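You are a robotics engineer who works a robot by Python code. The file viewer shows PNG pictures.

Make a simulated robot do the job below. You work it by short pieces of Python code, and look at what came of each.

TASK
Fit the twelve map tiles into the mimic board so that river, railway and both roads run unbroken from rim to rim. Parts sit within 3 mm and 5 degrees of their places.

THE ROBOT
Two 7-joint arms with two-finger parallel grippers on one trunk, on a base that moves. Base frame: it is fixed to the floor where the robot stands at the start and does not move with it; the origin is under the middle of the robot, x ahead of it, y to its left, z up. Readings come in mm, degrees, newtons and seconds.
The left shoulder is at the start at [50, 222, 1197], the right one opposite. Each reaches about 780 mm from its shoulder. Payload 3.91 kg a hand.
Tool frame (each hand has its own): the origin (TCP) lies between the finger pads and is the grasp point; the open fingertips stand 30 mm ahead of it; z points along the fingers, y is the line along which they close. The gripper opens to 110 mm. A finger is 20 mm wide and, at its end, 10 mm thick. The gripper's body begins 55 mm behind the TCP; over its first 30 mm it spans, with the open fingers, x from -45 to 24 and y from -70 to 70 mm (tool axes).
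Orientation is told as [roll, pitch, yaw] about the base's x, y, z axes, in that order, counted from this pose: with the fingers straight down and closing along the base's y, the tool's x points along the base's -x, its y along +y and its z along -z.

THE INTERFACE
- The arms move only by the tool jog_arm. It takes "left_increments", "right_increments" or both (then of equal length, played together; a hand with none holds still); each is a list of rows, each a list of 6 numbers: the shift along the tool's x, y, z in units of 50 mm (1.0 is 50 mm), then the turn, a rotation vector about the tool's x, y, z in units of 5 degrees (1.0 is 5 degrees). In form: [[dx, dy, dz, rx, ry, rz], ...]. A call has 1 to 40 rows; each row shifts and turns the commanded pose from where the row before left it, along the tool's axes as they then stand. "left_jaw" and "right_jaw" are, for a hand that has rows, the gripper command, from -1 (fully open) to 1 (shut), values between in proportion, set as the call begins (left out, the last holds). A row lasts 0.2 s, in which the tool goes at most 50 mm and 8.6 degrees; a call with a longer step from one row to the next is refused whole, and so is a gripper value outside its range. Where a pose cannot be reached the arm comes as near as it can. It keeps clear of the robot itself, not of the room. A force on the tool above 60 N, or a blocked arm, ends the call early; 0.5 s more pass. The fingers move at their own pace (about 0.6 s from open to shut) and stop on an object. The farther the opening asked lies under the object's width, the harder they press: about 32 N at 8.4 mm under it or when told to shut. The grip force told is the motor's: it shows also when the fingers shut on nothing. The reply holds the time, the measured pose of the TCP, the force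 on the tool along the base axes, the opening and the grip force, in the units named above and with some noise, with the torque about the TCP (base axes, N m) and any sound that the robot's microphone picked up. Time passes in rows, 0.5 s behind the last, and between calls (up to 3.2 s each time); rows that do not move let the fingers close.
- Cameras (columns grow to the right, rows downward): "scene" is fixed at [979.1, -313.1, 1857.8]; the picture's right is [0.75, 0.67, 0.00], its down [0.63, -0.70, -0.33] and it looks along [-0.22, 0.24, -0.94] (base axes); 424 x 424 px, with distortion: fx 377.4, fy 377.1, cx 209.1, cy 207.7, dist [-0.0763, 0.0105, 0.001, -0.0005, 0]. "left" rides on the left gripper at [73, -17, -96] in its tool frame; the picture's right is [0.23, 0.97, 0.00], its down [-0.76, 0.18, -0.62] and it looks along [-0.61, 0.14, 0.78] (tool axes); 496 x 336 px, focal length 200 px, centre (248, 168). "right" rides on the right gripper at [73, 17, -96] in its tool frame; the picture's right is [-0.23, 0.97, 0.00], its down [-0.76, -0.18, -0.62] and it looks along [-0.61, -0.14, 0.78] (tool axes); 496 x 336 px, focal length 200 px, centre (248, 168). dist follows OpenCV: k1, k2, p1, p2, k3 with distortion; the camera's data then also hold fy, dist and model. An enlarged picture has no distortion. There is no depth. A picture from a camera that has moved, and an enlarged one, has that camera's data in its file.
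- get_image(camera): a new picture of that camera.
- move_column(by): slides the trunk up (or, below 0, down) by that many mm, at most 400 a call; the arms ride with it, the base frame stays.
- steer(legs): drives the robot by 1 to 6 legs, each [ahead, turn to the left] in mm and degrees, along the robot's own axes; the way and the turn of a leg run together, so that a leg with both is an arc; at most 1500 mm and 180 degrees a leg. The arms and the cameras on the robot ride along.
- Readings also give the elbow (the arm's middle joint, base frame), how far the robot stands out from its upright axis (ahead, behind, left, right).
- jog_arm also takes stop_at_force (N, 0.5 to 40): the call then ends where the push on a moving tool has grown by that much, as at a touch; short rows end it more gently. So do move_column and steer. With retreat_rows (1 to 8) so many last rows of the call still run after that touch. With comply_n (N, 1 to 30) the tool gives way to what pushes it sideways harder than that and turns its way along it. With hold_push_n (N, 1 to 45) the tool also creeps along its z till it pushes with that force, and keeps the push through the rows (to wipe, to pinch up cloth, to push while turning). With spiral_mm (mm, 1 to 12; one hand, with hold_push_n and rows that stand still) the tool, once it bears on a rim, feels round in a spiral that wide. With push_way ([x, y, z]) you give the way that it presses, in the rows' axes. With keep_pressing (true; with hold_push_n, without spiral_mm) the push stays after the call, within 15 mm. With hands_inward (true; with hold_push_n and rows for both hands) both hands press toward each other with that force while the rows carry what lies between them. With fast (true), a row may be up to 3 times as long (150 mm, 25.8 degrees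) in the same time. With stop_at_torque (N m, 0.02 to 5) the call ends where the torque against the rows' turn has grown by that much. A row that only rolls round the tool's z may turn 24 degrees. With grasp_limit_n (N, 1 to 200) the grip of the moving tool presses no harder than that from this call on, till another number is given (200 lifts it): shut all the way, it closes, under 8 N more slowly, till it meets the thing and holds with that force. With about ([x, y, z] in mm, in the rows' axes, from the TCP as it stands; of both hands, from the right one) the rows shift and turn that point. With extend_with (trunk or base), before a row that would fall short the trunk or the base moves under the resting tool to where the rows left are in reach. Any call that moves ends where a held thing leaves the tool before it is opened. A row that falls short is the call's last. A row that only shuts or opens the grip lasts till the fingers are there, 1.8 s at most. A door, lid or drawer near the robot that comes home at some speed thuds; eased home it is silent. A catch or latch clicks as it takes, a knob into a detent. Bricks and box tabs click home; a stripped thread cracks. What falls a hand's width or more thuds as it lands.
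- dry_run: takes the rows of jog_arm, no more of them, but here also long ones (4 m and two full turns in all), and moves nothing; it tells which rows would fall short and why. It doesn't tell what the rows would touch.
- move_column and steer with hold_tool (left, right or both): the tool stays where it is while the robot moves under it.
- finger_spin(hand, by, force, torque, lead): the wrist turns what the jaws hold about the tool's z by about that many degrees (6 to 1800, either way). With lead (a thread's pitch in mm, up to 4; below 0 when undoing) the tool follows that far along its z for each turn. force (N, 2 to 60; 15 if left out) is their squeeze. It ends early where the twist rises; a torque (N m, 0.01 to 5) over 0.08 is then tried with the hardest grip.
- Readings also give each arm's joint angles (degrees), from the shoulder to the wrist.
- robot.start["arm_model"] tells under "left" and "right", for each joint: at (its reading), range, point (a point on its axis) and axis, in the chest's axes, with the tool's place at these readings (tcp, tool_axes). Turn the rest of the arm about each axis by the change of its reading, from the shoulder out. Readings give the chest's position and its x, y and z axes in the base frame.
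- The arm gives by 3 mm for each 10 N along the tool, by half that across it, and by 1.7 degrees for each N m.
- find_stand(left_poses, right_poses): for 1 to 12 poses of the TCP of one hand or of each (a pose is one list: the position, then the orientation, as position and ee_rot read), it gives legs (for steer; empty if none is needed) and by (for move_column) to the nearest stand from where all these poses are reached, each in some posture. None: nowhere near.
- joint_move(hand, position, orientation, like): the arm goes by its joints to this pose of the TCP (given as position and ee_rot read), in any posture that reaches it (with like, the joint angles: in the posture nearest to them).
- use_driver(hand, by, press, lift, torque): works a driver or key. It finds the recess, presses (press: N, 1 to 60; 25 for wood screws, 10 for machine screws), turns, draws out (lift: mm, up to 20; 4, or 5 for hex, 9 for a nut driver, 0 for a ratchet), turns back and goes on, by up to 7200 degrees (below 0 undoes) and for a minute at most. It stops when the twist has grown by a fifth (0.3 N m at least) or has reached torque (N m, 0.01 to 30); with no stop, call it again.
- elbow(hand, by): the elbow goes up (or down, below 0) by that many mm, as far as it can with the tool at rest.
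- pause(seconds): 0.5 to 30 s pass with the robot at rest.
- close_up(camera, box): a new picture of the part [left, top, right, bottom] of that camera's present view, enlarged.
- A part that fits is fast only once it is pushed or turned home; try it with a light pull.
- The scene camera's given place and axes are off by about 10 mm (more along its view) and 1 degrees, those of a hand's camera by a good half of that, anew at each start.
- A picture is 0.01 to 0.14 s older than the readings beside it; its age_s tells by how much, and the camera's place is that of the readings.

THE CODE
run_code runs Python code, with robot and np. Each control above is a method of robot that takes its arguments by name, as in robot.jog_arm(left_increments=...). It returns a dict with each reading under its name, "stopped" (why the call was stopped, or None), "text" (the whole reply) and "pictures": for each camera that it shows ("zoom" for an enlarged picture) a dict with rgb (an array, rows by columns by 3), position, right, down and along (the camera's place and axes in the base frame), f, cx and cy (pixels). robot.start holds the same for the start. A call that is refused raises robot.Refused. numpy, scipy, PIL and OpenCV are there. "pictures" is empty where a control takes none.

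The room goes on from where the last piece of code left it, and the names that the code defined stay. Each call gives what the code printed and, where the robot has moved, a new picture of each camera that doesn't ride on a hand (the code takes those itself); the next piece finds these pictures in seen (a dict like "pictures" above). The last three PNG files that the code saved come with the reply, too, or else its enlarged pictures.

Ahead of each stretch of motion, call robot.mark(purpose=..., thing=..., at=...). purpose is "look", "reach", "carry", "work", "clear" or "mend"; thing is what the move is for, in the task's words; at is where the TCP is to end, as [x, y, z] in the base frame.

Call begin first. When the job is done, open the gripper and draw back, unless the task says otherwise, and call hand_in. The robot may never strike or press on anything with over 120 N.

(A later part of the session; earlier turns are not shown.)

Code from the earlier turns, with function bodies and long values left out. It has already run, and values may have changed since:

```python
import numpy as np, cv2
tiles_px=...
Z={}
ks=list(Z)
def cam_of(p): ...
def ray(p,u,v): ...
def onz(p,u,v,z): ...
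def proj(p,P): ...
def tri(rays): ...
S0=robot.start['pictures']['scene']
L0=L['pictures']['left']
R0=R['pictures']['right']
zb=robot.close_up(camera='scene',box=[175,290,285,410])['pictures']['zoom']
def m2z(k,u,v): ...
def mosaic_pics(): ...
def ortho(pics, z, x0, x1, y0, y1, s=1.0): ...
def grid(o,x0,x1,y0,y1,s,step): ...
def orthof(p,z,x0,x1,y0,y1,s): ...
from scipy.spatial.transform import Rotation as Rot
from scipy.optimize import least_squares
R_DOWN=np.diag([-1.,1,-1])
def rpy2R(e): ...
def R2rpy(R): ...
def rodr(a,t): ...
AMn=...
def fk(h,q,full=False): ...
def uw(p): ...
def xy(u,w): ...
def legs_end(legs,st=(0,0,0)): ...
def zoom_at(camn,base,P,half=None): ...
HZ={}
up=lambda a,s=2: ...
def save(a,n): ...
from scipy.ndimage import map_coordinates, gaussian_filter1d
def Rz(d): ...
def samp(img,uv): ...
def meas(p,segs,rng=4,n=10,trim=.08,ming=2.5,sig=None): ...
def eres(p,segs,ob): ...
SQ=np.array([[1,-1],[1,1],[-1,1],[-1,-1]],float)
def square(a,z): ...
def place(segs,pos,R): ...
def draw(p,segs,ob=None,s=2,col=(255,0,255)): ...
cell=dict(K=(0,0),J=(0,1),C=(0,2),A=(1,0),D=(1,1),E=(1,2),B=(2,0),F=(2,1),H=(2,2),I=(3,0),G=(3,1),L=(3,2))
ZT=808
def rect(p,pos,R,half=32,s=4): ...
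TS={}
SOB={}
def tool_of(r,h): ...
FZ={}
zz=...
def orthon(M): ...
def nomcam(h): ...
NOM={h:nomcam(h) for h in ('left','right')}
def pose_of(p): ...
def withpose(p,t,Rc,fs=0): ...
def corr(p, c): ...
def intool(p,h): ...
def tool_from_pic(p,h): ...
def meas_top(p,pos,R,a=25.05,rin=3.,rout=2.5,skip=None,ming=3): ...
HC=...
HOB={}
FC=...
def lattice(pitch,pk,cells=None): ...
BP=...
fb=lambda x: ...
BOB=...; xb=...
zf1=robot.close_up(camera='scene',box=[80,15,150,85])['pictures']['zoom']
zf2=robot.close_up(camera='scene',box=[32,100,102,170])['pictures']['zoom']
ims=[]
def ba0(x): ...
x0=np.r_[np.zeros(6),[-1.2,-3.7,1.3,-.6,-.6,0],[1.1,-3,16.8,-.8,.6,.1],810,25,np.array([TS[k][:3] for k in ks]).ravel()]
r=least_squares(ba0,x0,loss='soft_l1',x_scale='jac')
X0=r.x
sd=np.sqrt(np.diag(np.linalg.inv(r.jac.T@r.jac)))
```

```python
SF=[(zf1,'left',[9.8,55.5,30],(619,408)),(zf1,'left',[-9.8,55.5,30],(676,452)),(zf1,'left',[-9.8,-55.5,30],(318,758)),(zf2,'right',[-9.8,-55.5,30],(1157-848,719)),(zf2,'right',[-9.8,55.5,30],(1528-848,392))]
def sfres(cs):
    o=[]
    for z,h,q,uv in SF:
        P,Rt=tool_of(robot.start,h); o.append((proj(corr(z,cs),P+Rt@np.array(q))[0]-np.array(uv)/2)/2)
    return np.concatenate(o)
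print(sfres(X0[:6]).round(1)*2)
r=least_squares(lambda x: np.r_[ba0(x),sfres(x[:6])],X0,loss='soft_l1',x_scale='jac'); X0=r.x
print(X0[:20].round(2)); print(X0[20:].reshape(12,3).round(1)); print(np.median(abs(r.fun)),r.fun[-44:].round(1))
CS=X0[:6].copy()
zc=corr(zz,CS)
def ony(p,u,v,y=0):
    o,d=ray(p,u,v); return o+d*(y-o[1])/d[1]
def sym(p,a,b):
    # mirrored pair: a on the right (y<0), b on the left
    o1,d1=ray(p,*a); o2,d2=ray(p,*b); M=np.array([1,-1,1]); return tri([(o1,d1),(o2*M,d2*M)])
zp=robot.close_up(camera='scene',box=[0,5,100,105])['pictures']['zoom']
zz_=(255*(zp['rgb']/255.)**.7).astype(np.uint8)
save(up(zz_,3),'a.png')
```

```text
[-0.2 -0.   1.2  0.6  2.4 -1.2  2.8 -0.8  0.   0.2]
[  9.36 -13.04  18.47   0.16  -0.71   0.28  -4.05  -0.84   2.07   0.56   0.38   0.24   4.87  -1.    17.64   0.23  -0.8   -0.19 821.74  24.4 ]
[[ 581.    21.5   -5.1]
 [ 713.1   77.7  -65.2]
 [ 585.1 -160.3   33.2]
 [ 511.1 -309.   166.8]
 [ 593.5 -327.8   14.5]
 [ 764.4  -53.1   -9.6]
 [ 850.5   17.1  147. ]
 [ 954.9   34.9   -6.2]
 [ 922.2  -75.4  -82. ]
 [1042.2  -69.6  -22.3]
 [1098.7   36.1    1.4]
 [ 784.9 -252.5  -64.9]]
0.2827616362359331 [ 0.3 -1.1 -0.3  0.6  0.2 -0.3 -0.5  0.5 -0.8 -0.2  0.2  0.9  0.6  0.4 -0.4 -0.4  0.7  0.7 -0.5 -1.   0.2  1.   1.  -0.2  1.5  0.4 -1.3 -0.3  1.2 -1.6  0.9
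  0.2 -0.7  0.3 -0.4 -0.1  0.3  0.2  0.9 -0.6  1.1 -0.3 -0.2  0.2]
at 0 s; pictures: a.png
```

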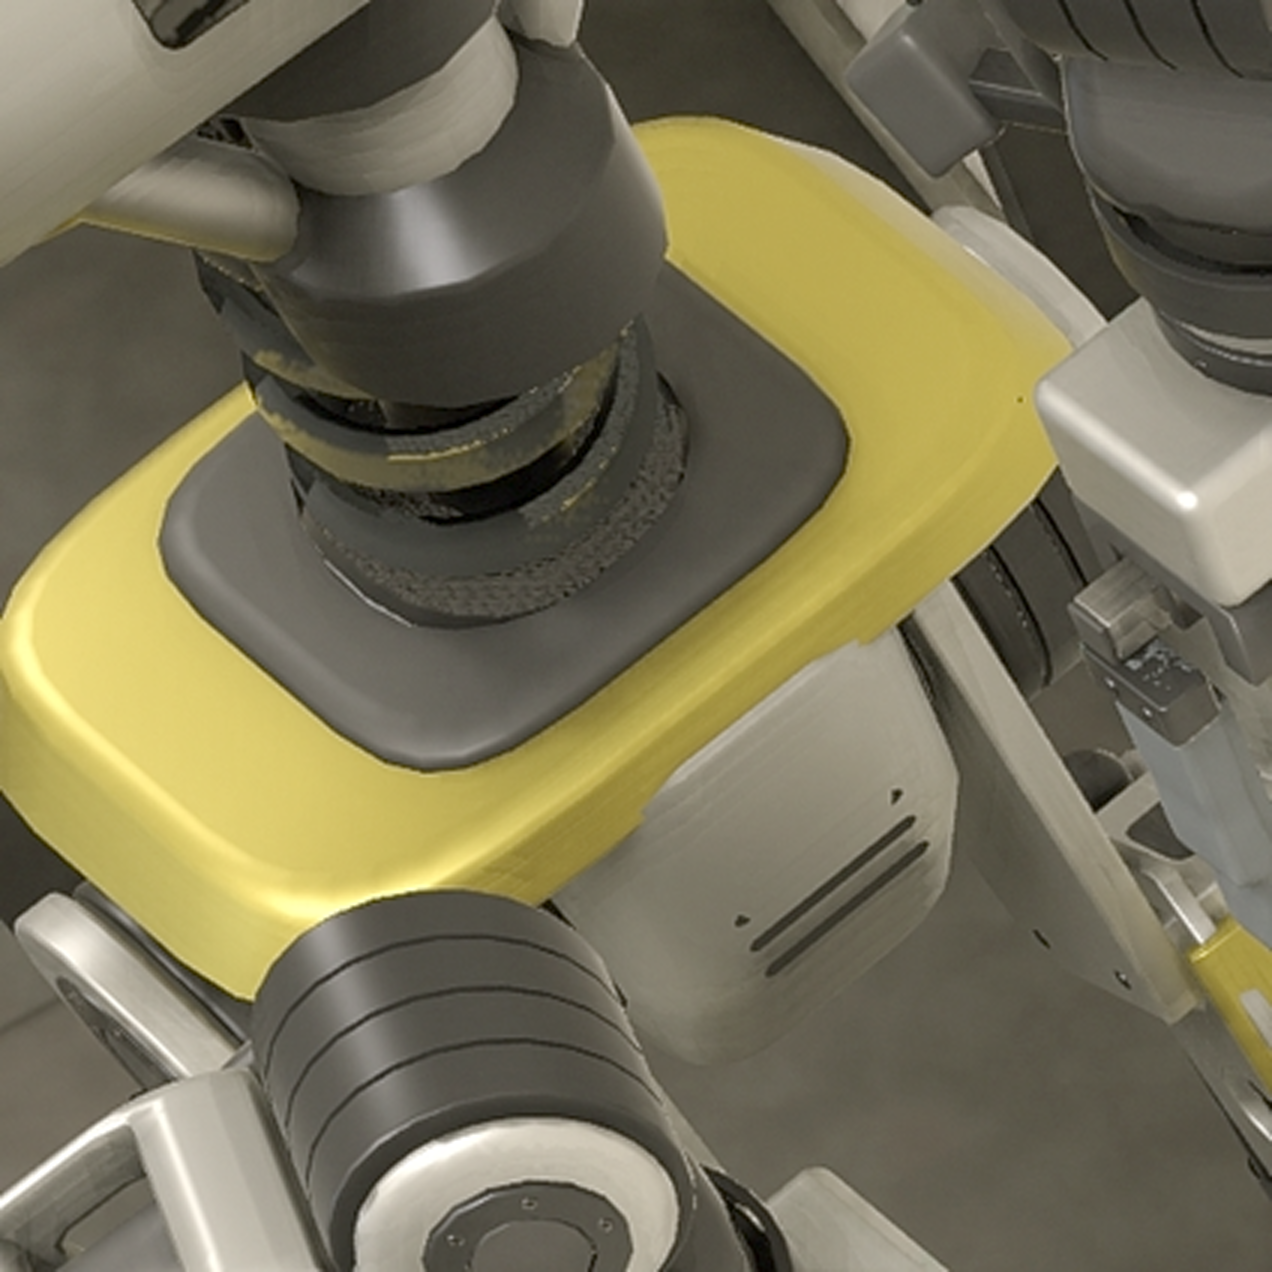

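```python
pc=corr(zp,CS)
d3=lambda a:(a[0]/3,a[1]/3)
for n,a,b in [('marks',(742,919),(897,796)),('slot',(753,948),(912,818)),('notch',(643,822),(862,643)),('plate front corners',(440,771),(849,440))]:
    print(n,sym(pc,d3(a),d3(b)))
for zt in (850,880,900):
    print(zt,[onz(pc,*d3(a),zt).round()[:2] for a in [(20,650),(270,900),(660,680),(1010,410),(800,160),(690,120),(150,450)]])
zc=corr(zz,CS); d25=lambda a:(a[0]/2.5,a[1]/2.5)
print('ankle',sym(zc,d25((468,820)),d25((672,625))))
print('wheel',[onz(zc,*d25(a),100).round() for a in [(360,860),(510,1005),(760,765)]])
# tile's vertical dimensions, from right D and left A
CL=X0[6:12].copy();CR=X0[12:18].copy(); TP={k:X0[20:].reshape(12,3)[i].copy() for i,k in enumerate(ks)}; ZTOP=X0[18]
def sides(a,z): return square(a,z)
pts={('right','D'):dict(pl=[(324,182),(666,184),(703,428)],ft=[(381,158),(651,158)],kt=(490,417)),
 ('left','A'):dict(pl=[(442,222),(688,284)],ft=[(471,211),(667,260)],kt=(526,420)),
 ('right','C'):dict(pl=[(361,1009-672),(601,844-672),(802,1003-672)],ft=[(396,957-672),(587,825-672)],kt=(599,1113-672)),
 ('left','E'):dict(pl=[(294,902-672),(573,896-672),(728,1124-672)],ft=[(385,892-672),(612,886-672),(732,1069-672)],kt=(421,1085-672))}
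def dres(x):
    t,b,h,kh=x;o=[]
    for (hd,k),d in pts.items():
        p=corr(HZ[hd,k],CL if hd=='left' else CR); pos=[*TP[k][:2],ZTOP]; R_=Rz(TP[k][2])
        for key,a,z in (('pl',X0[19],-t),('ft',b,-h)):
            uv=proj(p,place(square(a,z),pos,R_)[:,0])
            for q in d[key]:
                e=uv-np.array(q)/2; o.append(e[np.argmin(np.linalg.norm(e,axis=1))])
        o.append(proj(p,np.array(pos)+[0,0,kh])[0]-np.array(d['kt'])/2)
    return np.concatenate(o)
r=least_squares(dres,[8,20,20,18],loss='soft_l1'); print(r.x.round(2),r.fun.round(1))
ZTAB=ZTOP-r.x[2]
sc=corr(S0,CS)
zc2=robot.close_up(camera='scene',box=[30,205,100,275])['pictures']['zoom']; zc3=robot.close_up(camera='scene',box=[125,354,195,424])['pictures']['zoom']
zc4=robot.close_up(camera='scene',box=[195,95,265,165])['pictures']['zoom']
save(np.hstack([zc2['rgb'],zc3['rgb'],zc4['rgb']]),'a.png')
```

```text
marks (array([ 35.60192878, -28.41633862, 829.43806431]), [np.float64(0.3115876220913167), np.float64(0.3115876220912851)])
slot (array([ 34.40060241, -29.76554469, 817.8135162 ]), [np.float64(0.009546042019177088), np.float64(0.009546042019318092)])
notch (array([ 39.23981303, -39.0475443 , 882.22945138]), [np.float64(0.31275486183221596), np.float64(0.3127548618321995)])
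plate front corners (array([ 14.14250641, -71.28762696, 911.57346765]), [np.float64(0.8193748734936869), np.float64(0.8193748734935575)])
850 [array([-171., -109.]), array([ -49., -116.]), array([-26.,   4.]), array([-24., 133.]), array([-141.,  155.]), array([-178.,  144.]), array([-200.,  -40.])]
880 [array([-136., -114.]), array([ -18., -121.]), array([ 4., -5.]), array([  6., 121.]), array([-107.,  142.]), array([-143.,  130.]), array([-165.,  -47.])]
900 [array([-113., -118.]), array([   2., -125.]), array([ 25., -11.]), array([ 27., 112.]), array([-85., 132.]), array([-120.,  122.]), array([-141.,  -52.])]
ankle (array([715.98928967, -35.19693724, 576.24981368]), [np.float64(24.37533448115157), np.float64(24.375334481151494)])
wheel [array([1210.,   12.,  100.]), array([1367.,  104.,  100.]), array([1188.,  256.,  100.])]
[ 8.48 19.84 19.77 13.56] [-1.8 -0.2 -1.1 -0.4  0.3  0.4 -0.8 -0.4 -0.8  0.2 -1.7 -0.5 -0.3 -0.2  1.1 -0.1 -1.  -0.1 -0.4  0.2 -0.3 -0.2 -0.9 -0.5 -0.5 -0.2 -0.   0.1 -0.4 -0.5 -0.6
 -0.3  0.4  0.4 -0.2  0.2 -1.1 -0.2  0.4 -0.   1.5 -0.  -2.3  0.3  0.1  0.6  0.8  0.7]
at 0 s; pictures: a.png
```

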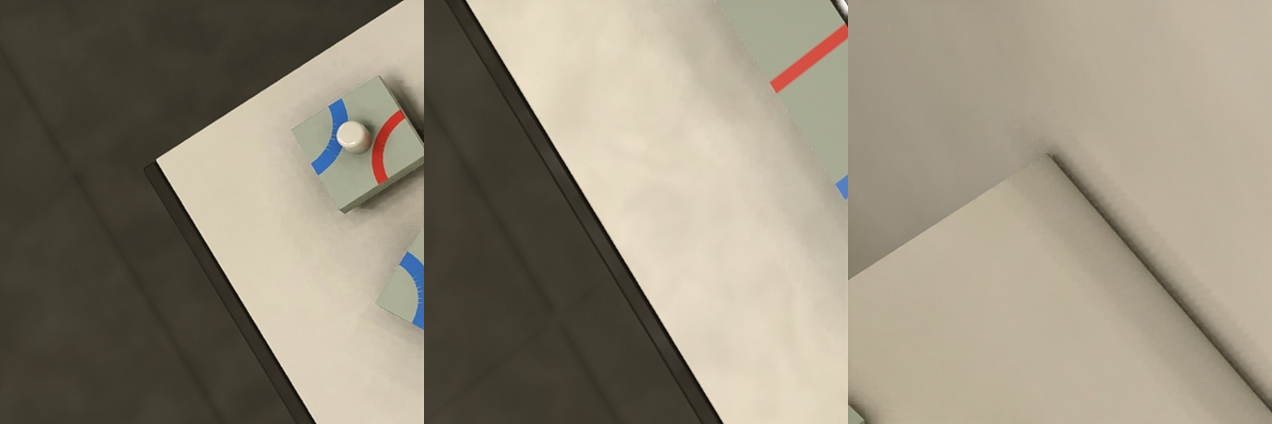

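```python
c2,c3,c4=[corr(z,CS) for z in (zc2,zc3,zc4)]
Pa=onz(c2,157,160,ZTAB);Pa2=onz(c2,145,169,ZTAB); Pb=onz(c3,722-424,423,ZTAB); Pb2=onz(c3,702-424,423,ZTAB); Pc=onz(c4,1049-848,153,ZTAB)
print(ZTAB,Pa,Pa2,Pb,Pb2,Pc,np.degrees(np.arctan2(*(Pb-Pa)[1::-1])))
TH=np.degrees(np.arctan2(*(Pb-Pa)[1::-1])); TU=Rz(TH)[:2,0]; TW=Rz(TH)[:2,1]; T0=Pa[:2]
print('trim',uw(Pa2),uw(Pb2),'back',uw(Pc),'origin',uw([0,0]))
BPc=[corr(p,CS) for p in BP]
for zl_ in (812,818,824):
    r=least_squares(lambda x: np.concatenate([eres(p,place(lattice(x[3],x[4]),[x[0],x[1],zl_],Rz(x[2])),o) for p,o in zip(BPc,BOB)]),[1013,-293,-12.2,51,21],loss='soft_l1',f_scale=.4)
    print(zl_,r.x.round(2),uw(r.x).round())
for k in ks: print(k,uw(TP[k]).round(),cell[k],'turn',round((r.x[2]-TP[k][2]+180)%360-180))
XB=r.x.copy()
def cellxy(k,xb=None):
    xb=XB if xb is None else xb
    r_,c_=cell[k]; return xb[:2]+Rz(xb[2])[:2,:2]@np.array([(r_-1.5)*xb[3],(c_-1)*xb[3]])
for u in (380,410,440):
    print('u',u)
    for h,s in (('left',-222),('right',222)):
        sh=xy(u+s,-45)
        print(' ',h,{k:(int(np.linalg.norm(TP[k][:2]-sh)),int(np.linalg.norm(cellxy(k)-sh))) for k in ks})
```

```text
801.9709908303113 [ 434.04395058 -382.13169694  801.97099083] [ 433.12587113 -389.09588335  801.97099083] [1038.01440151 -514.09774713  801.97099083] [1031.65648483 -519.80959232  801.97099083] [568.45201178 231.83831885 801.97099083] -12.325281531577883
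trim [ 0.58966648 -6.99964682] [613.22737784  -6.93736593] back [  0.25120434 628.50985999] origin [-505.61027884  280.67246173]
812 [1014.41 -291.84  -12.18   51.07   20.99] [548. 212.]
818 [1014.18 -291.84  -12.18   50.78   20.87] [547. 212.]
824 [1013.94 -291.85  -12.18   50.48   20.75] [547. 212.]
A [ 57. 426.] (1, 0) turn -7
B [174. 509.] (2, 0) turn 53
C [100. 249.] (0, 2) turn -45
D [60. 88.] (1, 1) turn -179
E [144.  87.] (1, 2) turn -27
F [252. 392.] (2, 1) turn -3
G [322. 479.] (3, 1) turn -159
H [420. 519.] (2, 2) turn -6
I [411. 404.] (3, 0) turn 70
J [527. 435.] (0, 1) turn 10
K [560. 551.] (0, 0) turn -14
L [315. 202.] (3, 2) turn 53
u 380
  left {'A': (481, 418), 'B': (554, 463), 'C': (299, 438), 'D': (165, 445), 'E': (132, 476), 'F': (447, 487), 'G': (548, 531), 'H': (621, 516), 'I': (515, 508), 'J': (605, 405), 'K': (718, 375), 'L': (292, 557)}
  right {'A': (719, 221), 'B': (699, 208), 'C': (581, 333), 'D': (558, 269), 'E': (476, 317), 'F': (559, 258), 'G': (594, 258), 'H': (592, 308), 'I': (487, 207), 'J': (485, 288), 'K': (596, 244), 'L': (378, 308)}
u 410
  left {'A': (488, 392), 'B': (553, 436), 'C': (306, 418), 'D': (184, 421), 'E': (139, 453), 'F': (441, 462), 'G': (540, 505), 'H': (609, 492), 'I': (501, 481), 'J': (587, 382), 'K': (702, 350), 'L': (277, 532)}
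  right {'A': (742, 233), 'B': (718, 214), 'C': (607, 346), 'D': (587, 279), 'E': (505, 326), 'F': (578, 263), 'G': (608, 257), 'H': (602, 313), 'I': (500, 206), 'J': (491, 302), 'K': (599, 261), 'L': (401, 307)}
u 440
  left {'A': (497, 367), 'B': (555, 410), 'C': (316, 398), 'D': (206, 398), 'E': (151, 432), 'F': (438, 437), 'G': (534, 479), 'H': (598, 469), 'I': (488, 454), 'J': (571, 360), 'K': (686, 326), 'L': (264, 508)}
  right {'A': (766, 249), 'B': (737, 225), 'C': (634, 361), 'D': (616, 292), 'E': (534, 337), 'F': (598, 272), 'G': (624, 260), 'H': (613, 320), 'I': (514, 210), 'J': (498, 319), 'K': (604, 280), 'L': (425, 310)}
at 0 s; pictures: none, as the robot has not moved
```

```python
def Rx_(a): return rodr(np.array([1.,0,0]),np.radians(a))
def ik_all(h,p,R,step=10):
    """p,R in chest frame. analytic-ish: numeric solve for each swivel; returns list of (swivel,q,margin)"""
    m=AMn[h]; sgn=1 if h=='left' else -1
    S=np.array([50,sgn*222.2,0]); W=p-R[:,2]*190; d=np.linalg.norm(W-S)
    l1,l2=298.7,288.7; c=(d*d-l1*l1-l2*l2)/(2*l1*l2)
    if abs(c)>1: return []
    fl=np.arccos(c); j4=np.degrees(fl)+7.8
    n=(W-S)/d; dn=np.array([0,0,-1.]); e0=dn-n*(dn@n); e0/=np.linalg.norm(e0); e1=np.cross(n,e0)*sgn
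    al=np.arccos((l1*l1+d*d-l2*l2)/(2*l1*d)); out=[]
    for sw in np.arange(-60,241,step):
        e=e0*np.cos(np.radians(sw))+e1*np.sin(np.radians(sw))
        ua=n*np.cos(al)+e*np.sin(al); E=S+ua*l1; fa=(W-E)/l2
        ax=np.cross(ua,fa); ax/=np.linalg.norm(ax)          # elbow axis = -y at zero
        u0=rodr(ax,-np.radians(3.84))@ua
        Ru=np.array([np.cross(-ax,-u0),-ax,-u0]).T
        a1,a2,a3=Rot.from_matrix(Ru).as_euler('YXZ',degrees=True)
        for (b1,b2,b3) in ((a1,a2,a3),(a1+180,180-a2,a3+180)):
            w=lambda a:(a+180)%360-180
            q=np.array([w(-b1),w(sgn*b2),w(sgn*b3),j4])
            Rf=Ru@rodr(np.array([0,-1.,0]),np.radians(j4))
            c1,c2,c3=Rot.from_matrix(Rf.T@R@R_DOWN).as_euler('ZYZ',degrees=True)
            for (d1,d2,d3) in ((c1,c2,c3),(c1+180,-c2,c3+180)):
                qq=np.r_[q,w(sgn*d1),-d2,w(sgn*d3)]
                mg=np.minimum(qq-m['rg'][:,0],m['rg'][:,1]-qq)
                if mg.min()>0: out.append((sw,qq,mg.min(),E))
    return out
import warnings; warnings.filterwarnings('ignore')
for h in ('left','right'):
    p,R_=fk(h,AMn[h]['at']); 
    for s in ik_all(h,p,R_,20):
        if s[1][5]>0: print(h,s[0],s[1].round(),(fk(h,s[1])[0]-p).round(1),round(np.degrees(Rot.from_matrix(fk(h,s[1])[1]@R_.T).magnitude()),1),s[3].round())
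```

```text
left 80 [ 90.  24. -73. 115. -83. 105. -87.] [-0.3 -0.2 -0.1] 0.0 [330. 325.   4.]
left 100 [108.  26. -92. 115. -73.  89. -91.] [-0.3 -0.2 -0.2] 0.0 [313. 336.  83.]
left 120 [ 126.   23. -110.  115.  -62.   73.  -98.] [-0.2 -0.1 -0.3] 0.0 [283. 321. 159.]
left 140 [ 141.   15. -127.  115.  -47.   59. -109.] [-0.2 -0.  -0.3] 0.0 [243. 284. 220.]
left 160 [ 153.    4. -140.  115.  -26.   49. -126.] [-0.1  0.1 -0.4] 0.0 [197. 228. 260.]
right 80 [  74.   52.  -74.  123.  -96.   98. -110.] [-0.2  0.2  0. ] 0.0 [ 244. -443.  -49.]
right 100 [ 102.   51. -106.  123.  -87.   80. -109.] [-0.2  0.2 -0.1] 0.0 [ 248. -443.   37.]
right 120 [ 124.   43. -133.  123.  -78.   62. -112.] [-0.2  0.2 -0.2] 0.0 [ 247. -413.  118.]
right 120 [ -56.  137.   47.  123.  -78.   62. -112.] [-0.2  0.2 -0.2] 0.0 [ 247. -413.  118.]
at 0 s; pictures: none, as the robot has not moved
```

```python
legs=[[160,-92],[274,0],[477,79.7],[290,0],[188,90]]
st=robot.start['robot x, y, heading']
for i in range(1,6):
    e=legs_end(legs[:i]); print(np.round(e),uw(e).round())
e=legs_end(legs)
at=Rz(e[2])@np.array([360.5,-181.8,994.9])+[e[0],e[1],0]
robot.mark(purpose='reach',thing='map tiles and mimic board',at=[float(v) for v in at.round()])
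r=robot.steer(legs=legs); LAST=r
print(r['text']); print(uw(r['robot x, y, heading']), r['robot x, y, heading'][2]-TH)
```

```text
[ 100. -103.  -92.] [-386.  201.]
[  90. -377.  -92.] [-337.  -68.]
[ 360. -724.  -12.] [   0. -350.]
[ 643. -786.  -12.] [ 290. -350.]
[ 785. -694.   78.] [ 410. -230.]
time_s: 14.8
left_position: [796.8, -388.4, 1089.3]
left_ee_rot: [0.0, -0.1, 75.7]
left_ft_force: [-0.1, 0.5, -0.7]
left_ft_torque: [0.0, 0.04, 0.05]
left_gripper_width: 110.1
left_grasp_force: 0.1
left_joint angles: [151.0, 6.3, -137.1, 115.6, -31.2, 50.4, -121.5]
left_elbow: [574.7, -467.5, 1449.8]
right_position: [1023.2, -423.8, 996.5]
right_ee_rot: [0.0, 0.0, 75.9]
right_ft_force: [-0.7, -0.5, -0.9]
right_ft_torque: [-0.04, 0.03, -0.01]
right_gripper_width: 109.9
right_grasp_force: 0.1
right_joint angles: [58.8, 46.9, -56.2, 123.4, -102.7, 109.2, -111.9]
right_elbow: [1234.2, -597.7, 1096.6]
trunk travel left (down, up): [-439.0, 43.0]
robot x, y, heading: [761.0, -728.5, 75.9]
stands out: [405.0, 293.0, 309.0, 498.0]
chest position: [760.3, -728.4, 1197.4]
chest axes: [[0.2452, 0.9695, 0.0], [-0.9695, 0.2452, 0.0003], [0.0003, -0.0001, 1.0]]
cut short: leg 3
[ 393.35648817 -268.59250331] 88.22528153157789
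at 15 s; pictures: scene
```

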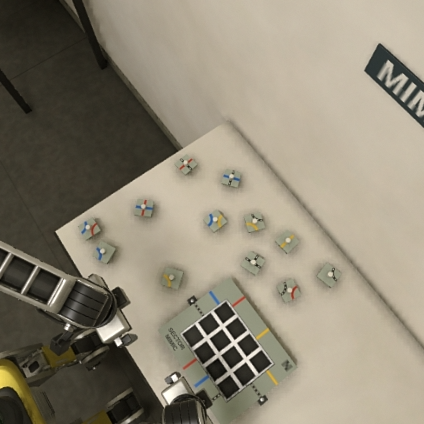

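```python
print({k:v for k,v in LAST.items() if k not in('text','pictures') and not k.startswith(('left','right'))})
def fit_tile(p,x,z,a,rin=3,its=3,skip=None):
    x=np.array(x,float)
    f=lambda x: place(square(a,0),[x[0],x[1],z],Rz(x[2]))
    for it in range(its):
        ob=meas_top(p,np.array([x[0],x[1],z]),Rz(x[2]),a,rin=rin if it==0 else 1.5,rout=rin if it==0 else 1.5,ming=2.2,skip=skip)
        if len(ob)<10: return x,ob,9
        r=least_squares(lambda x: eres(p,f(x),ob),x,loss='cauchy',f_scale=.4); x=r.x
    return x,ob,np.median(abs(r.fun))
TA=X0[19]
for k in ks:
    u,v=tiles_px[k]; z=robot.close_up(camera='scene',box=[u-35,v-35,u+35,v+35])['pictures']['zoom']
    x,ob,e=fit_tile(corr(z,CS),TP[k],ZTOP,TA); print(k,(x-TP[k]).round(2),round(e,2))
L1=robot.get_image(camera='left')['pictures']['left']; R1=robot.get_image(camera='right')['pictures']['right']
def alltiles(): return np.concatenate([place(square(TA,0),[*TP[k][:2],ZTOP],Rz(TP[k][2])) for k in ks]+[place(lattice(XB[3],XB[4]),[XB[0],XB[1],818],Rz(XB[2]))])
XB=np.array([1014.18,-291.84,-12.18,50.78,20.87])
save(np.vstack([draw(corr(L1,CL),alltiles()),draw(corr(R1,CR),alltiles())]),'a.png')
zq=robot.close_up(camera='scene',box=[0,234,190,424])['pictures']['zoom']; save(up(zq['rgb'],2),'b.png')
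```

```text
{'stopped': None, 'time_s': 14.8, 'trunk travel left (down, up)': [-439.0, 43.0], 'robot x, y, heading': [761.0, -728.5, 75.9], 'stands out': [405.0, 293.0, 309.0, 498.0], 'chest position': [760.3, -728.4, 1197.4], 'chest axes': [[0.2452, 0.9695, 0.0], [-0.9695, 0.2452, 0.0003], [0.0003, -0.0001, 1.0]], 'cut short': 'leg 3'}
A [0.   0.   0.25] 0.1
B [-0.06 -0.02 -0.04] 0.19
C [-0.02 -0.02  0.14] 0.13
D [ 0.01 -0.06  0.12] 0.19
E [-0.01 -0.02  0.02] 0.15
F [-0.02  0.02  0.04] 0.12
G [-0.01  0.01  0.  ] 0.13
H [ 0.    0.01 -0.01] 0.1
I [-0.01  0.01 -0.01] 0.11
J [-0.01  0.02 -0.03] 0.09
K [-0.01  0.01  0.03] 0.08
L [-0.02 -0.02 -0.1 ] 0.1
at 15 s; pictures: a.png, b.png
```

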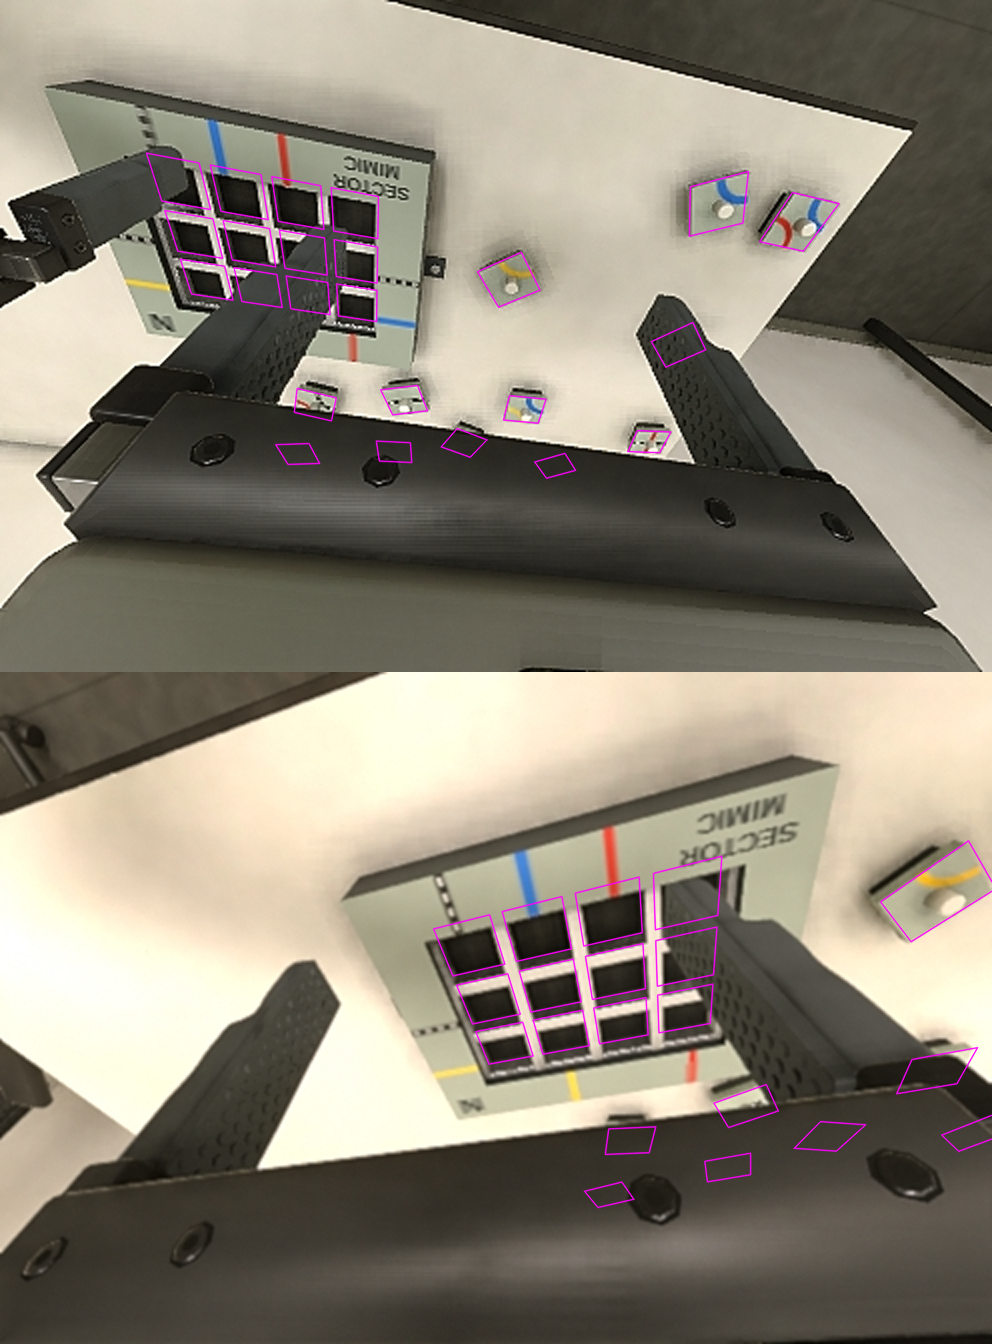

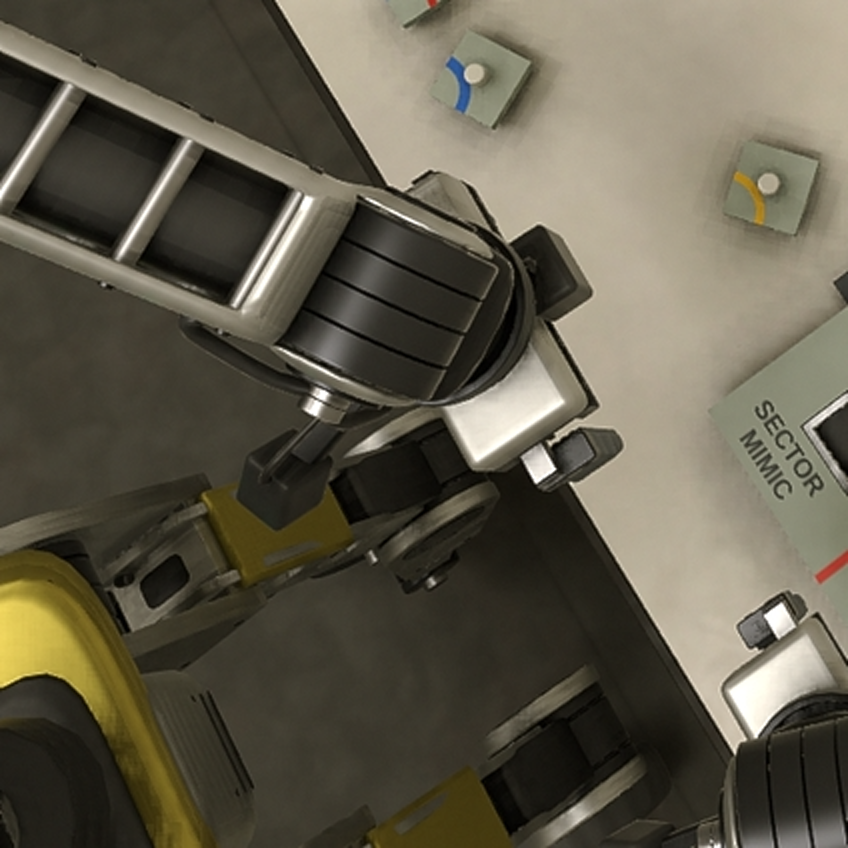

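```python
zrb=robot.close_up(camera='right',box=[200,90,390,219])['pictures']['zoom']
zrb2=robot.close_up(camera='right',box=[205,125,305,215])['pictures']['zoom']
zlb=robot.close_up(camera='left',box=[60,65,220,173])['pictures']['zoom']
save(np.vstack([up(zrb['rgb']),up(zrb2['rgb'])]),'a.png'); save(up(zlb['rgb']),'b.png')
```

```text
at 15 s; pictures: a.png, b.png
```

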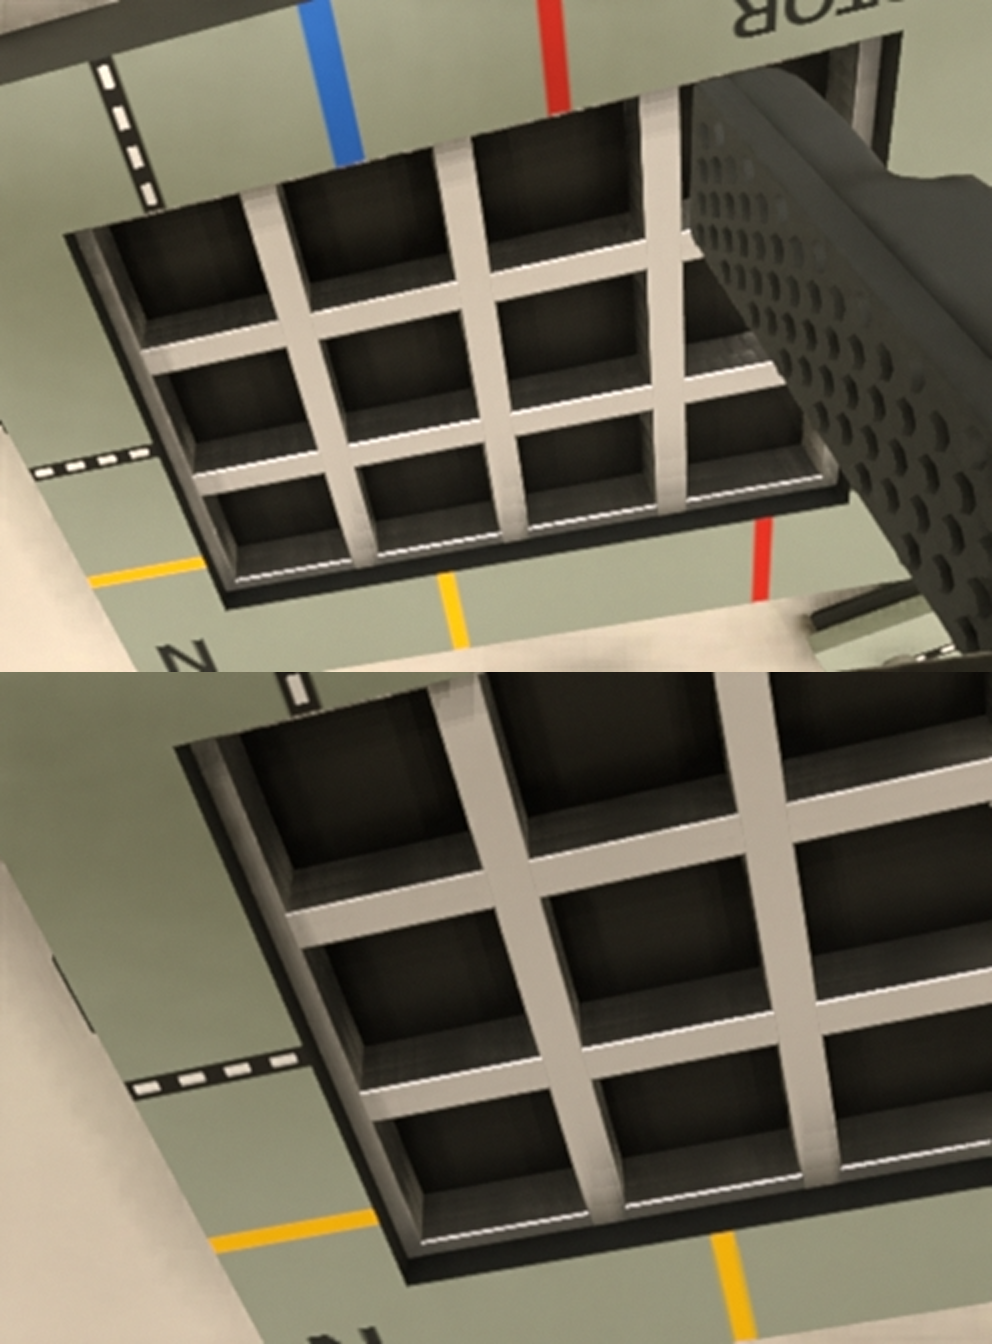

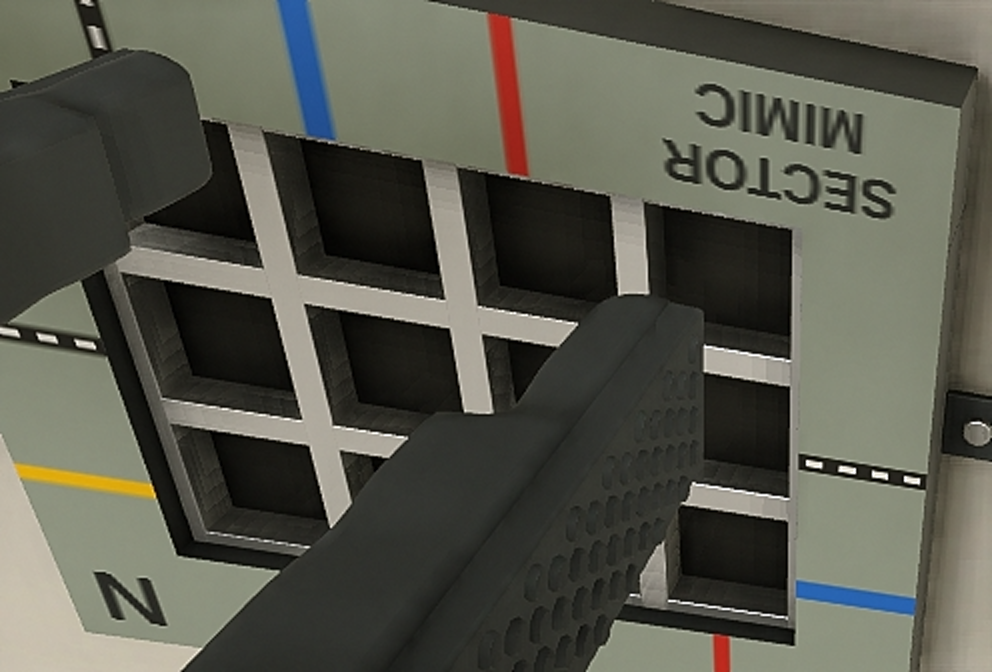

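```python
def box(c,h,R=np.eye(3)): return (np.array(c,float),np.array(h,float),R)
def occl(o,P,boxes,eps=.6):
    P=np.atleast_2d(P); res=np.zeros(len(P),bool); D=P-o; Ln=np.linalg.norm(D,axis=1)
    for c,h,R in boxes:
        oo=R.T@(o-c); dd=D@R; dd=np.where(abs(dd)<1e-9,1e-9,dd)
        t1=(-h-oo)/dd; t2=(h-oo)/dd
        tn=np.minimum(t1,t2).max(1); tf=np.maximum(t1,t2).min(1)
        res|=(tn<tf)&(tf>0)&(tn<1-eps/Ln)&((np.minimum(tf,1)-tn)*Ln>eps)
    return res
def hand_boxes(P,Rt,w):
    B=[]
    for s in (-1,1):
        B.append(box(P+Rt@[0,s*(w/2+5),0],[11.5,7,31.5],Rt)); B.append(box(P+Rt@[0,s*(w/2+9),-25],[12.5,11,36],Rt))
    B.append(box(P+Rt@[-10,0,-95],[37,95,43],Rt))
    return B
STUBS=[('w-',1,5.2),('w-',2,7.2),('w-',3,5.6),('w+',0,5.2),('w+',2,5.2),('u-',1,5.6),('u-',2,7.2),('u+',1,5.6),('u+',2,5.2)]
# board params: x,y,yaw,zlat,pitch,pocket half,zrim,gap, widths(road,river,rail)
def board_local(b):
    zl,pt,pk,zr,g=b[3:8]; wd={5.2:b[8],7.2:b[9],5.6:b[10]}
    S=[lattice(pt,pk)+[0,0,zl]]
    hu,hw=2*pt+g,1.5*pt+g
    C=np.c_[SQ*[hu,hw],np.full(4,zr)]
    for i in range(4):
        A,B=C[i],C[(i+1)%4]; n=3 if i%2==0 else 4
        S.append(np.array([[A+(B-A)*j/n,A+(B-A)*(j+1)/n] for j in range(n)]))
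    for side,i,w_ in STUBS:
        sg=1 if side[1]=='+' else -1
        for e in (-.5,.5):
            if side[0]=='w': u=(i-1.5)*pt+e*wd[w_]; S.append(np.array([[[u,sg*(hw+1),zr],[u,sg*(hw+38),zr]]]))
            else: v=(i-1)*pt+e*wd[w_]; S.append(np.array([[[sg*(hu+1),v,zr],[sg*(hu+38),v,zr]]]))
    return np.concatenate(S)     # 0..47 lattice, 48..61 rim, 62.. stubs
def board_segs(b): return place(board_local(b),[b[0],b[1],0],Rz(b[2]))
def rim_boxes(b):
    pt,zr,g=b[4],b[6],b[7]; hu,hw=2*pt+g,1.5*pt+g; R_=Rz(b[2]); o=np.array([b[0],b[1],0])
    return [box(o+R_@[s*(hu+20),0,zr-10],[20,hw+40,10],R_) for s in (-1,1)]+[box(o+R_@[0,s*(hw+20),zr-10],[hu+40,20,10],R_) for s in (-1,1)]
def backpt(p,segs,ob):
    """3D point on the segment nearest to each observed ray"""
    out=[]
    for i,u,v,_ in ob:
        A,B=segs[int(i)]; o,d=ray(p,u,v); t=(B-A)/np.linalg.norm(B-A)
        M=np.array([t,-d]).T; s=np.linalg.lstsq(M,o-A,rcond=None)[0]; out.append(A+t*s[0])
    return np.array(out).reshape(-1,3)
def meas_board(p,b,rng,boxes=(),filled=()):
    sg=board_segs(b); ob=meas(p,sg,rng,n=5,trim=.14,ming=5)
    if not len(ob): return ob
    P=backpt(p,sg,ob); idx=ob[:,0].astype(int)
    bad=np.zeros(len(ob),bool)
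    for dx,dy in ((0,0),(1.5,1.5),(-1.5,1.5),(1.5,-1.5),(-1.5,-1.5)):
        bad|=occl(p['position'],P+[dx,dy,.05],list(boxes))
        bad|=(idx<48)&occl(p['position'],P+[dx,dy,0],rim_boxes(b))
    # lattice: only the inner bars
    for j,i in enumerate(idx):
        if i<48:
            r_,c_=divmod(i//4,3); s=i%4
            if (s==0 and r_==3) or (s==2 and r_==0) or (s==1 and c_==2) or (s==3 and c_==0) or (r_,c_) in filled: bad[j]=True
    return ob[~bad]
zbc=corr(zb,CS); zrc=corr(zrb,CR)
for a,b_ in [((497,989),(64,235)),((915,646),(226,609)),((496,71),(848,503)),((91,376),(902,32))]:
    P,e=tri([ray(zbc,a[0]/2.5,a[1]/2.5),ray(zrc,b_[0]/2,b_[1]/2)]); print(P.round(1),np.round(e,1),(Rz(XB[2]).T@(P-[*XB[:2],0])).round(1))
```

```text
[1095.3 -386.1  842.2] [0.3 0.3] [ 99.2 -75.1 842.2]
[1127.7 -239.2  840.2] [0.2 0.2] [ 99.9  75.4 840.2]
[ 932.  -196.9  841. ] [0.7 0.7] [-100.4   75.4  841. ]
[ 900.2 -343.5  842.5] [0.6 0.6] [-100.5  -74.5  842.5]
at 15 s; pictures: none, as the robot has not moved
```

```python
G=dict(CS=CS.copy(),left=CL.copy(),right=CR.copy(),zt=ZTOP,ta=TA,T={k:TP[k].copy() for k in ks},b=np.array([1013.6,-291.4,-12.2,833.5,49.9,20.5,841.5,.3,5.,7.,5.4]),N={})
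OBS=[]   # dict(p,cam,st,kind,key,ob,sig)
def addobs(p,cam,st,kind,key,ob,sig=.5):
    q={k:v for k,v in p.items() if k!='rgb'}
    if len(ob): OBS.append(dict(p=q,cam=cam,st=st,kind=kind,key=key,ob=ob,sig=sig))
def camfix(p,cam,st=None,g=None):
    g=G if g is None else g
    if cam=='scene': return corr(p,g['CS'])
    if st is not None and (cam,st) in g['N']:
        n=g['N'][cam,st]; P,Rt=tool_from_pic(p,cam); P=P+n[:3]; Rt=Rot.from_rotvec(np.radians(n[3:])).as_matrix()@Rt
        p=withpose(p,P+Rt@NOM[cam][0],Rt@NOM[cam][1])
    return corr(p,g[cam])
for k in ks: addobs(Z[k],'scene',0,'tile',k,SOB[k])
for (h,k),ob in HOB.items(): addobs(HZ[h,k],h,0,'tile',k,ob)
def fit_board(pics,b,free,rngs=(6,3,2),boxes=(),filled=()):
    b=b.copy()
    for rng in rngs:
        obs=[meas_board(p,b,rng,boxes,filled) for p in pics]
        def f(x):
            bb=b.copy(); bb[free]=x; sg=board_segs(bb)
            return np.concatenate([eres(p,sg,o) for p,o in zip(pics,obs)])
        r=least_squares(f,b[free],loss='cauchy',f_scale=1 if rng>3 else .5); b[free]=r.x
    return b,obs,np.median(abs(r.fun))
b,obs,e=fit_board([corr(p,CS) for p in BP],G['b'],[0,1,2,4,5,7,8,9,10]); print(b.round(2),e); G['b']=b
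for p,o in zip(BP,obs): addobs(p,'scene',0,'board',None,o)
ims=[]
for h,pics in (('right',[zrb,zrb2]),('left',[zlb])):
    bx=hand_boxes(*tool_of(LAST,'left'),110)+hand_boxes(*tool_of(LAST,'right'),110)
    pc_=[camfix(p,h) for p in pics]
    b,obs,e=fit_board(pc_,G['b'],[0,1,2,3,6],boxes=bx); print(h,b.round(2),e)
    for p,o in zip(pics,obs): addobs(p,h,1,'board',None,o)
    ims.append(draw(pc_[0],board_segs(b),obs[0]))
save(np.vstack(ims),'a.png')
def shoot_tile(h,base,k,st,boxes=(),add=True,rin=3):
    pos=np.array([*G['T'][k][:2],G['zt']]); pcam=camfix(base,h,st)
    uv=proj(pcam,place(square(G['ta']+6,0),pos,Rz(G['T'][k][2]))[:,0]); lo,hi=uv.min(0),uv.max(0); c=(lo+hi)/2
    if c[0]<15 or c[0]>481 or c[1]<10 or c[1]>326: return None
    hw=min(max(41.5,(hi-lo)[0]/2,(hi-lo)[1]/2*496/336),247); hh=hw*336/496; c=np.clip(c,[hw,hh],[496-hw,336-hh])
    z=robot.close_up(camera=h,box=[float(c[0]-hw),float(c[1]-hh),float(c[0]+hw),float(c[1]+hh)])['pictures']['zoom']
    zc_=camfix(z,h,st); bx=list(boxes)+[box(pos+[0,0,7.5],[8,8,7.5])]
    skip=lambda C: occl(zc_['position'],np.array([C+[dx,dy,.1] for dx,dy in ((2,2),(-2,2),(2,-2),(-2,-2))]),bx).any()
    x,ob,e=fit_tile(zc_,G['T'][k],G['zt'],G['ta'],rin=rin,skip=skip)
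    if add and e<.6 and len(ob)>=20: addobs(z,h,st,'tile',k,ob)
    return x,ob,e,z
bx=hand_boxes(*tool_of(LAST,'left'),110)+hand_boxes(*tool_of(LAST,'right'),110)
for h,base,kk in (('left',L1,'DELFIA'),('right',R1,'L')):
    for k in kk:
        o=shoot_tile(h,base,k,1,bx)
        if o: print(h,k,(o[0]-G['T'][k]).round(2),len(o[1]),round(o[2],2))
```

```text
[1013.55 -291.82  -12.18  833.5    50.03   20.56  841.5    -0.76    5.38    7.35    5.86] 0.0820147691489499
right [1013.98 -292.05  -12.45  833.25   50.03   20.56  842.57   -0.76    5.38    7.35    5.86] 0.4656753409140231
left [1011.75 -291.77  -12.32  833.2    50.03   20.56  842.63   -0.76    5.38    7.35    5.86] 0.23201567774319187
left D [-2.29  1.11  0.08] 56 0.23
left E [-1.93  0.84  0.1 ] 56 0.16
left L [-1.8   0.73 -0.08] 56 0.29
left F [-1.67  1.27 -0.07] 28 0.09
left I [-1.36  0.78 -0.13] 15 0.03
left A [0. 0. 0.] 0 9
right L [ 1.35  0.81 -0.3 ] 48 0.14
at 15 s; pictures: a.png
```

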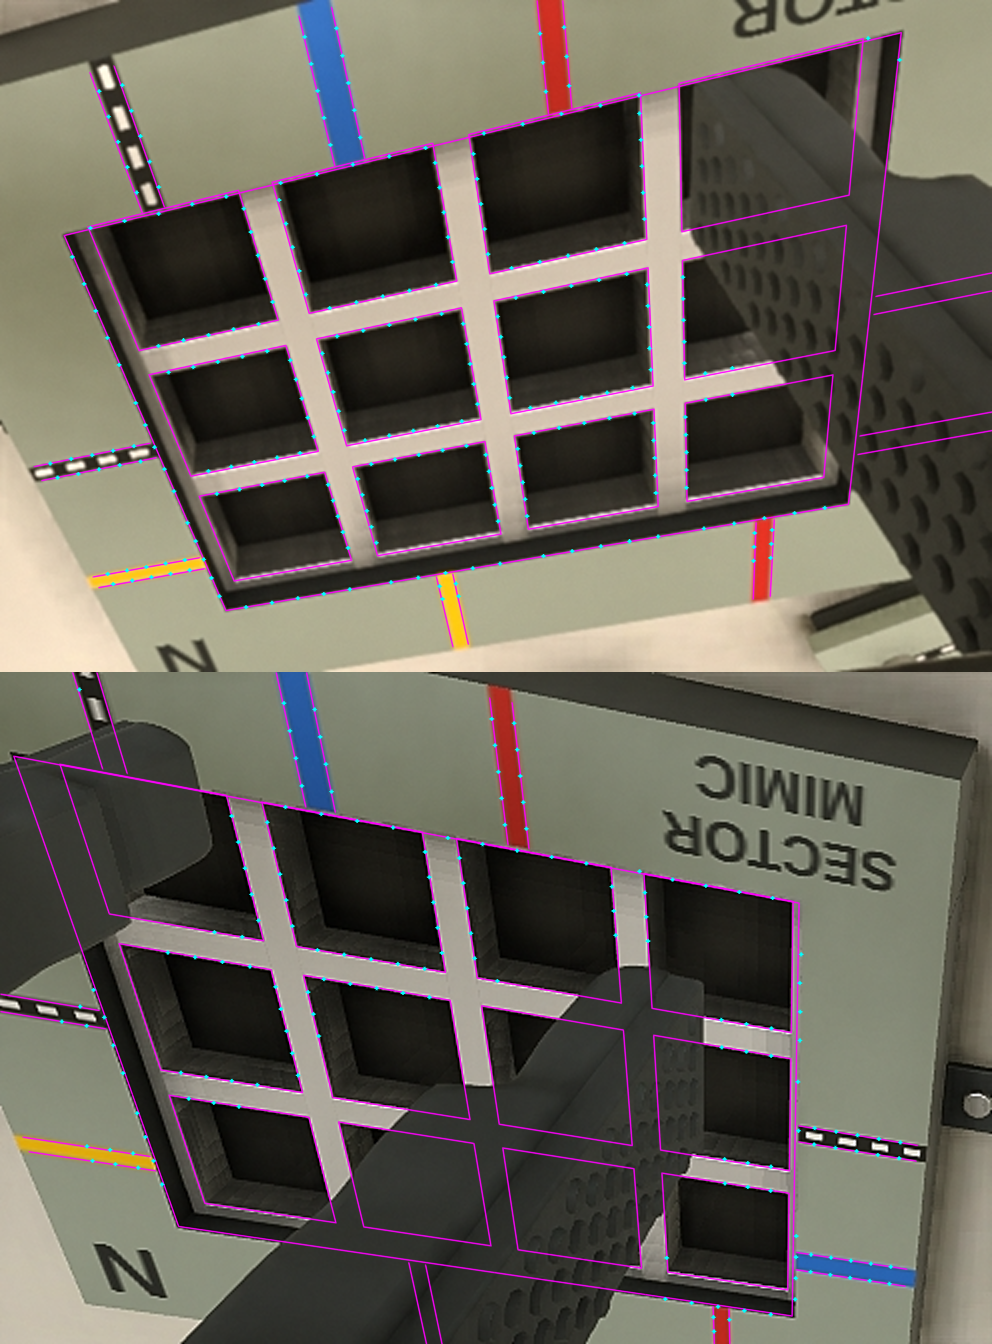

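```python
from scipy.sparse import lil_matrix
FING=[]  # (hand, pic in tool frame, point, uv)
for (h,s),cs in FC.items():
    for x_,uv in zip((1,-1),cs): FING.append((h,intool({k:v for k,v in FZ[h,s].items() if k!='rgb'},h),x_,s,110.,np.array(uv)/2))
G['fg']=np.array([9.8,.5,30.])
def pack(g,keys):
    return np.r_[g['CS'],g['left'],g['right'],g['zt'],g['ta'],g['b'],g['fg'],np.concatenate([g['T'][k] for k in ks]),np.concatenate([g['N'].get(k,np.zeros(6)) for k in keys])]
def unpack(x,keys):
    g=dict(CS=x[:6],left=x[6:12],right=x[12:18],zt=x[18],ta=x[19],b=x[20:31],fg=x[31:34])
    g['T']={k:x[34+3*i:37+3*i] for i,k in enumerate(ks)}; g['N']={k:x[70+6*i:76+6*i] for i,k in enumerate(keys)}
    return g
def obs_res(o,g,cache):
    if o['kind']=='tile':
        t=g['T'][o['key']]; sg=place(square(g['ta'],0),[t[0],t[1],g['zt']],Rz(t[2]))
    else:
        if 'b' not in cache: cache['b']=board_segs(g['b'])
        sg=cache['b']
    return eres(camfix(o['p'],o['cam'],o['st'],g),sg,o['ob'])/o['sig']
def prior_res(g,keys):
    fg=g['fg']; o=[(proj(corr(p,g[h]),np.array([x_*fg[0],s*(w/2+fg[1]),fg[2]]))[0]-uv)/1.5 for h,p,x_,s,w,uv in FING]
    o+=[g['left']/[5,5,12,.6,.6,.6],g['right']/[5,5,12,.6,.6,.6],g['CS']/[8,8,20,1,1,1],(fg-[9.8,.5,30])/[.4,.6,.4],sfres(g['CS'])]
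    o+=[g['N'][k]/[.5,.5,.5,.1,.1,.1] for k in keys]
    return np.concatenate(o)
def solve(its=5,verbose=True):
    global G
    keys=sorted({(o['cam'],o['st']) for o in OBS if o['cam']!='scene'}); x=pack(G,keys); n=len(x)
    cols=[]
    for o in OBS:
        c=list(range(6)) if o['cam']=='scene' else list(range(6,12) if o['cam']=='left' else range(12,18))+[70+6*keys.index((o['cam'],o['st']))+j for j in range(6)]
        c+=[18,19]+[34+3*ks.index(o['key'])+j for j in range(3)] if o['kind']=='tile' else list(range(20,31)); cols.append(c)
    for it in range(its):
        g=unpack(x,keys); ca={}; r0=[obs_res(o,g,ca) for o in OBS]; p0=prior_res(g,keys)
        J=[np.zeros((len(r),n)) for r in r0]; Jp=np.zeros((len(p0),n))
        for j in range(n):
            xx=x.copy(); xx[j]+=1e-3; gg=unpack(xx,keys); ca={}
            for i,o in enumerate(OBS):
                if j in cols[i]: J[i][:,j]=(obs_res(o,gg,ca)-r0[i])/1e-3
            if j<34 or j>=70: Jp[:,j]=(prior_res(gg,keys)-p0)/1e-3
        r=np.concatenate(r0); Jm=np.vstack(J); w=1/(1+r**2)/4     # edge points are correlated
        Hs=Jm.T@(Jm*w[:,None])+Jp.T@Jp; dx=-np.linalg.solve(Hs+1e-9*np.eye(n),Jm.T@(w*r)+Jp.T@p0); x=x+dx
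        if abs(dx).max()<.01: break
    G=unpack(x,keys); sd=np.sqrt(np.diag(np.linalg.inv(Hs)))
    if verbose:
        for k in ('CS','left','right','zt','ta','b','fg'): print(k,np.round(G[k],2))
        print('sd',sd[:34].round(2)); print('med',np.median(abs(r)).round(2),'last step',abs(dx).max().round(3))
        for k in keys[-40:]: print(k,G['N'][k].round(2))
solve(10)
print({k:G['T'][k].round(1).tolist() for k in ks})
```

```text
CS [  6.59 -12.78  18.91   0.19  -0.57   0.33]
left [-3.92 -0.84  2.2   0.59  0.31  0.25]
right [ 4.39 -0.74 17.56  0.32 -0.61 -0.23]
zt 821.82
ta 24.38
b [1012.75 -292.11  -12.28  833.1    49.98   20.48  842.34   -0.69    5.37    7.31    5.84]
fg [ 9.53  0.54 30.05]
sd [1.33 2.21 0.8  0.11 0.07 0.05 0.27 0.34 0.6  0.09 0.08 0.07 0.28 0.34 0.56 0.1  0.09 0.07 0.6  0.02 0.42 0.49 0.05 0.62 0.07 0.03 0.62 0.06 0.1  0.15 0.11
 0.1  0.25 0.38]
med 0.33 last step 0.005
('left', 0) [ 0.08  0.29  0.04  0.05 -0.    0.02]
('left', 1) [ 0.52 -0.04 -0.32 -0.04 -0.06  0.01]
('right', 0) [-0.   -0.07 -0.04 -0.02 -0.03 -0.09]
('right', 1) [-0.4  -0.07  0.22 -0.04  0.01  0.09]
{'A': [580.9, 21.7, -5.1], 'B': [712.9, 77.8, -65.2], 'C': [584.8, -160.0, 33.2], 'D': [510.8, -308.5, 166.8], 'E': [593.1, -327.4, 14.5], 'F': [764.1, -53.0, -9.7], 'G': [850.3, 17.0, 147.0], 'H': [954.6, 34.8, -6.3], 'I': [921.7, -75.6, -82.0], 'J': [1041.7, -70.0, -22.4], 'K': [1098.5, 35.8, 1.3], 'L': [784.3, -252.3, -65.0]}
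at 15 s; pictures: none, as the robot has not moved
```

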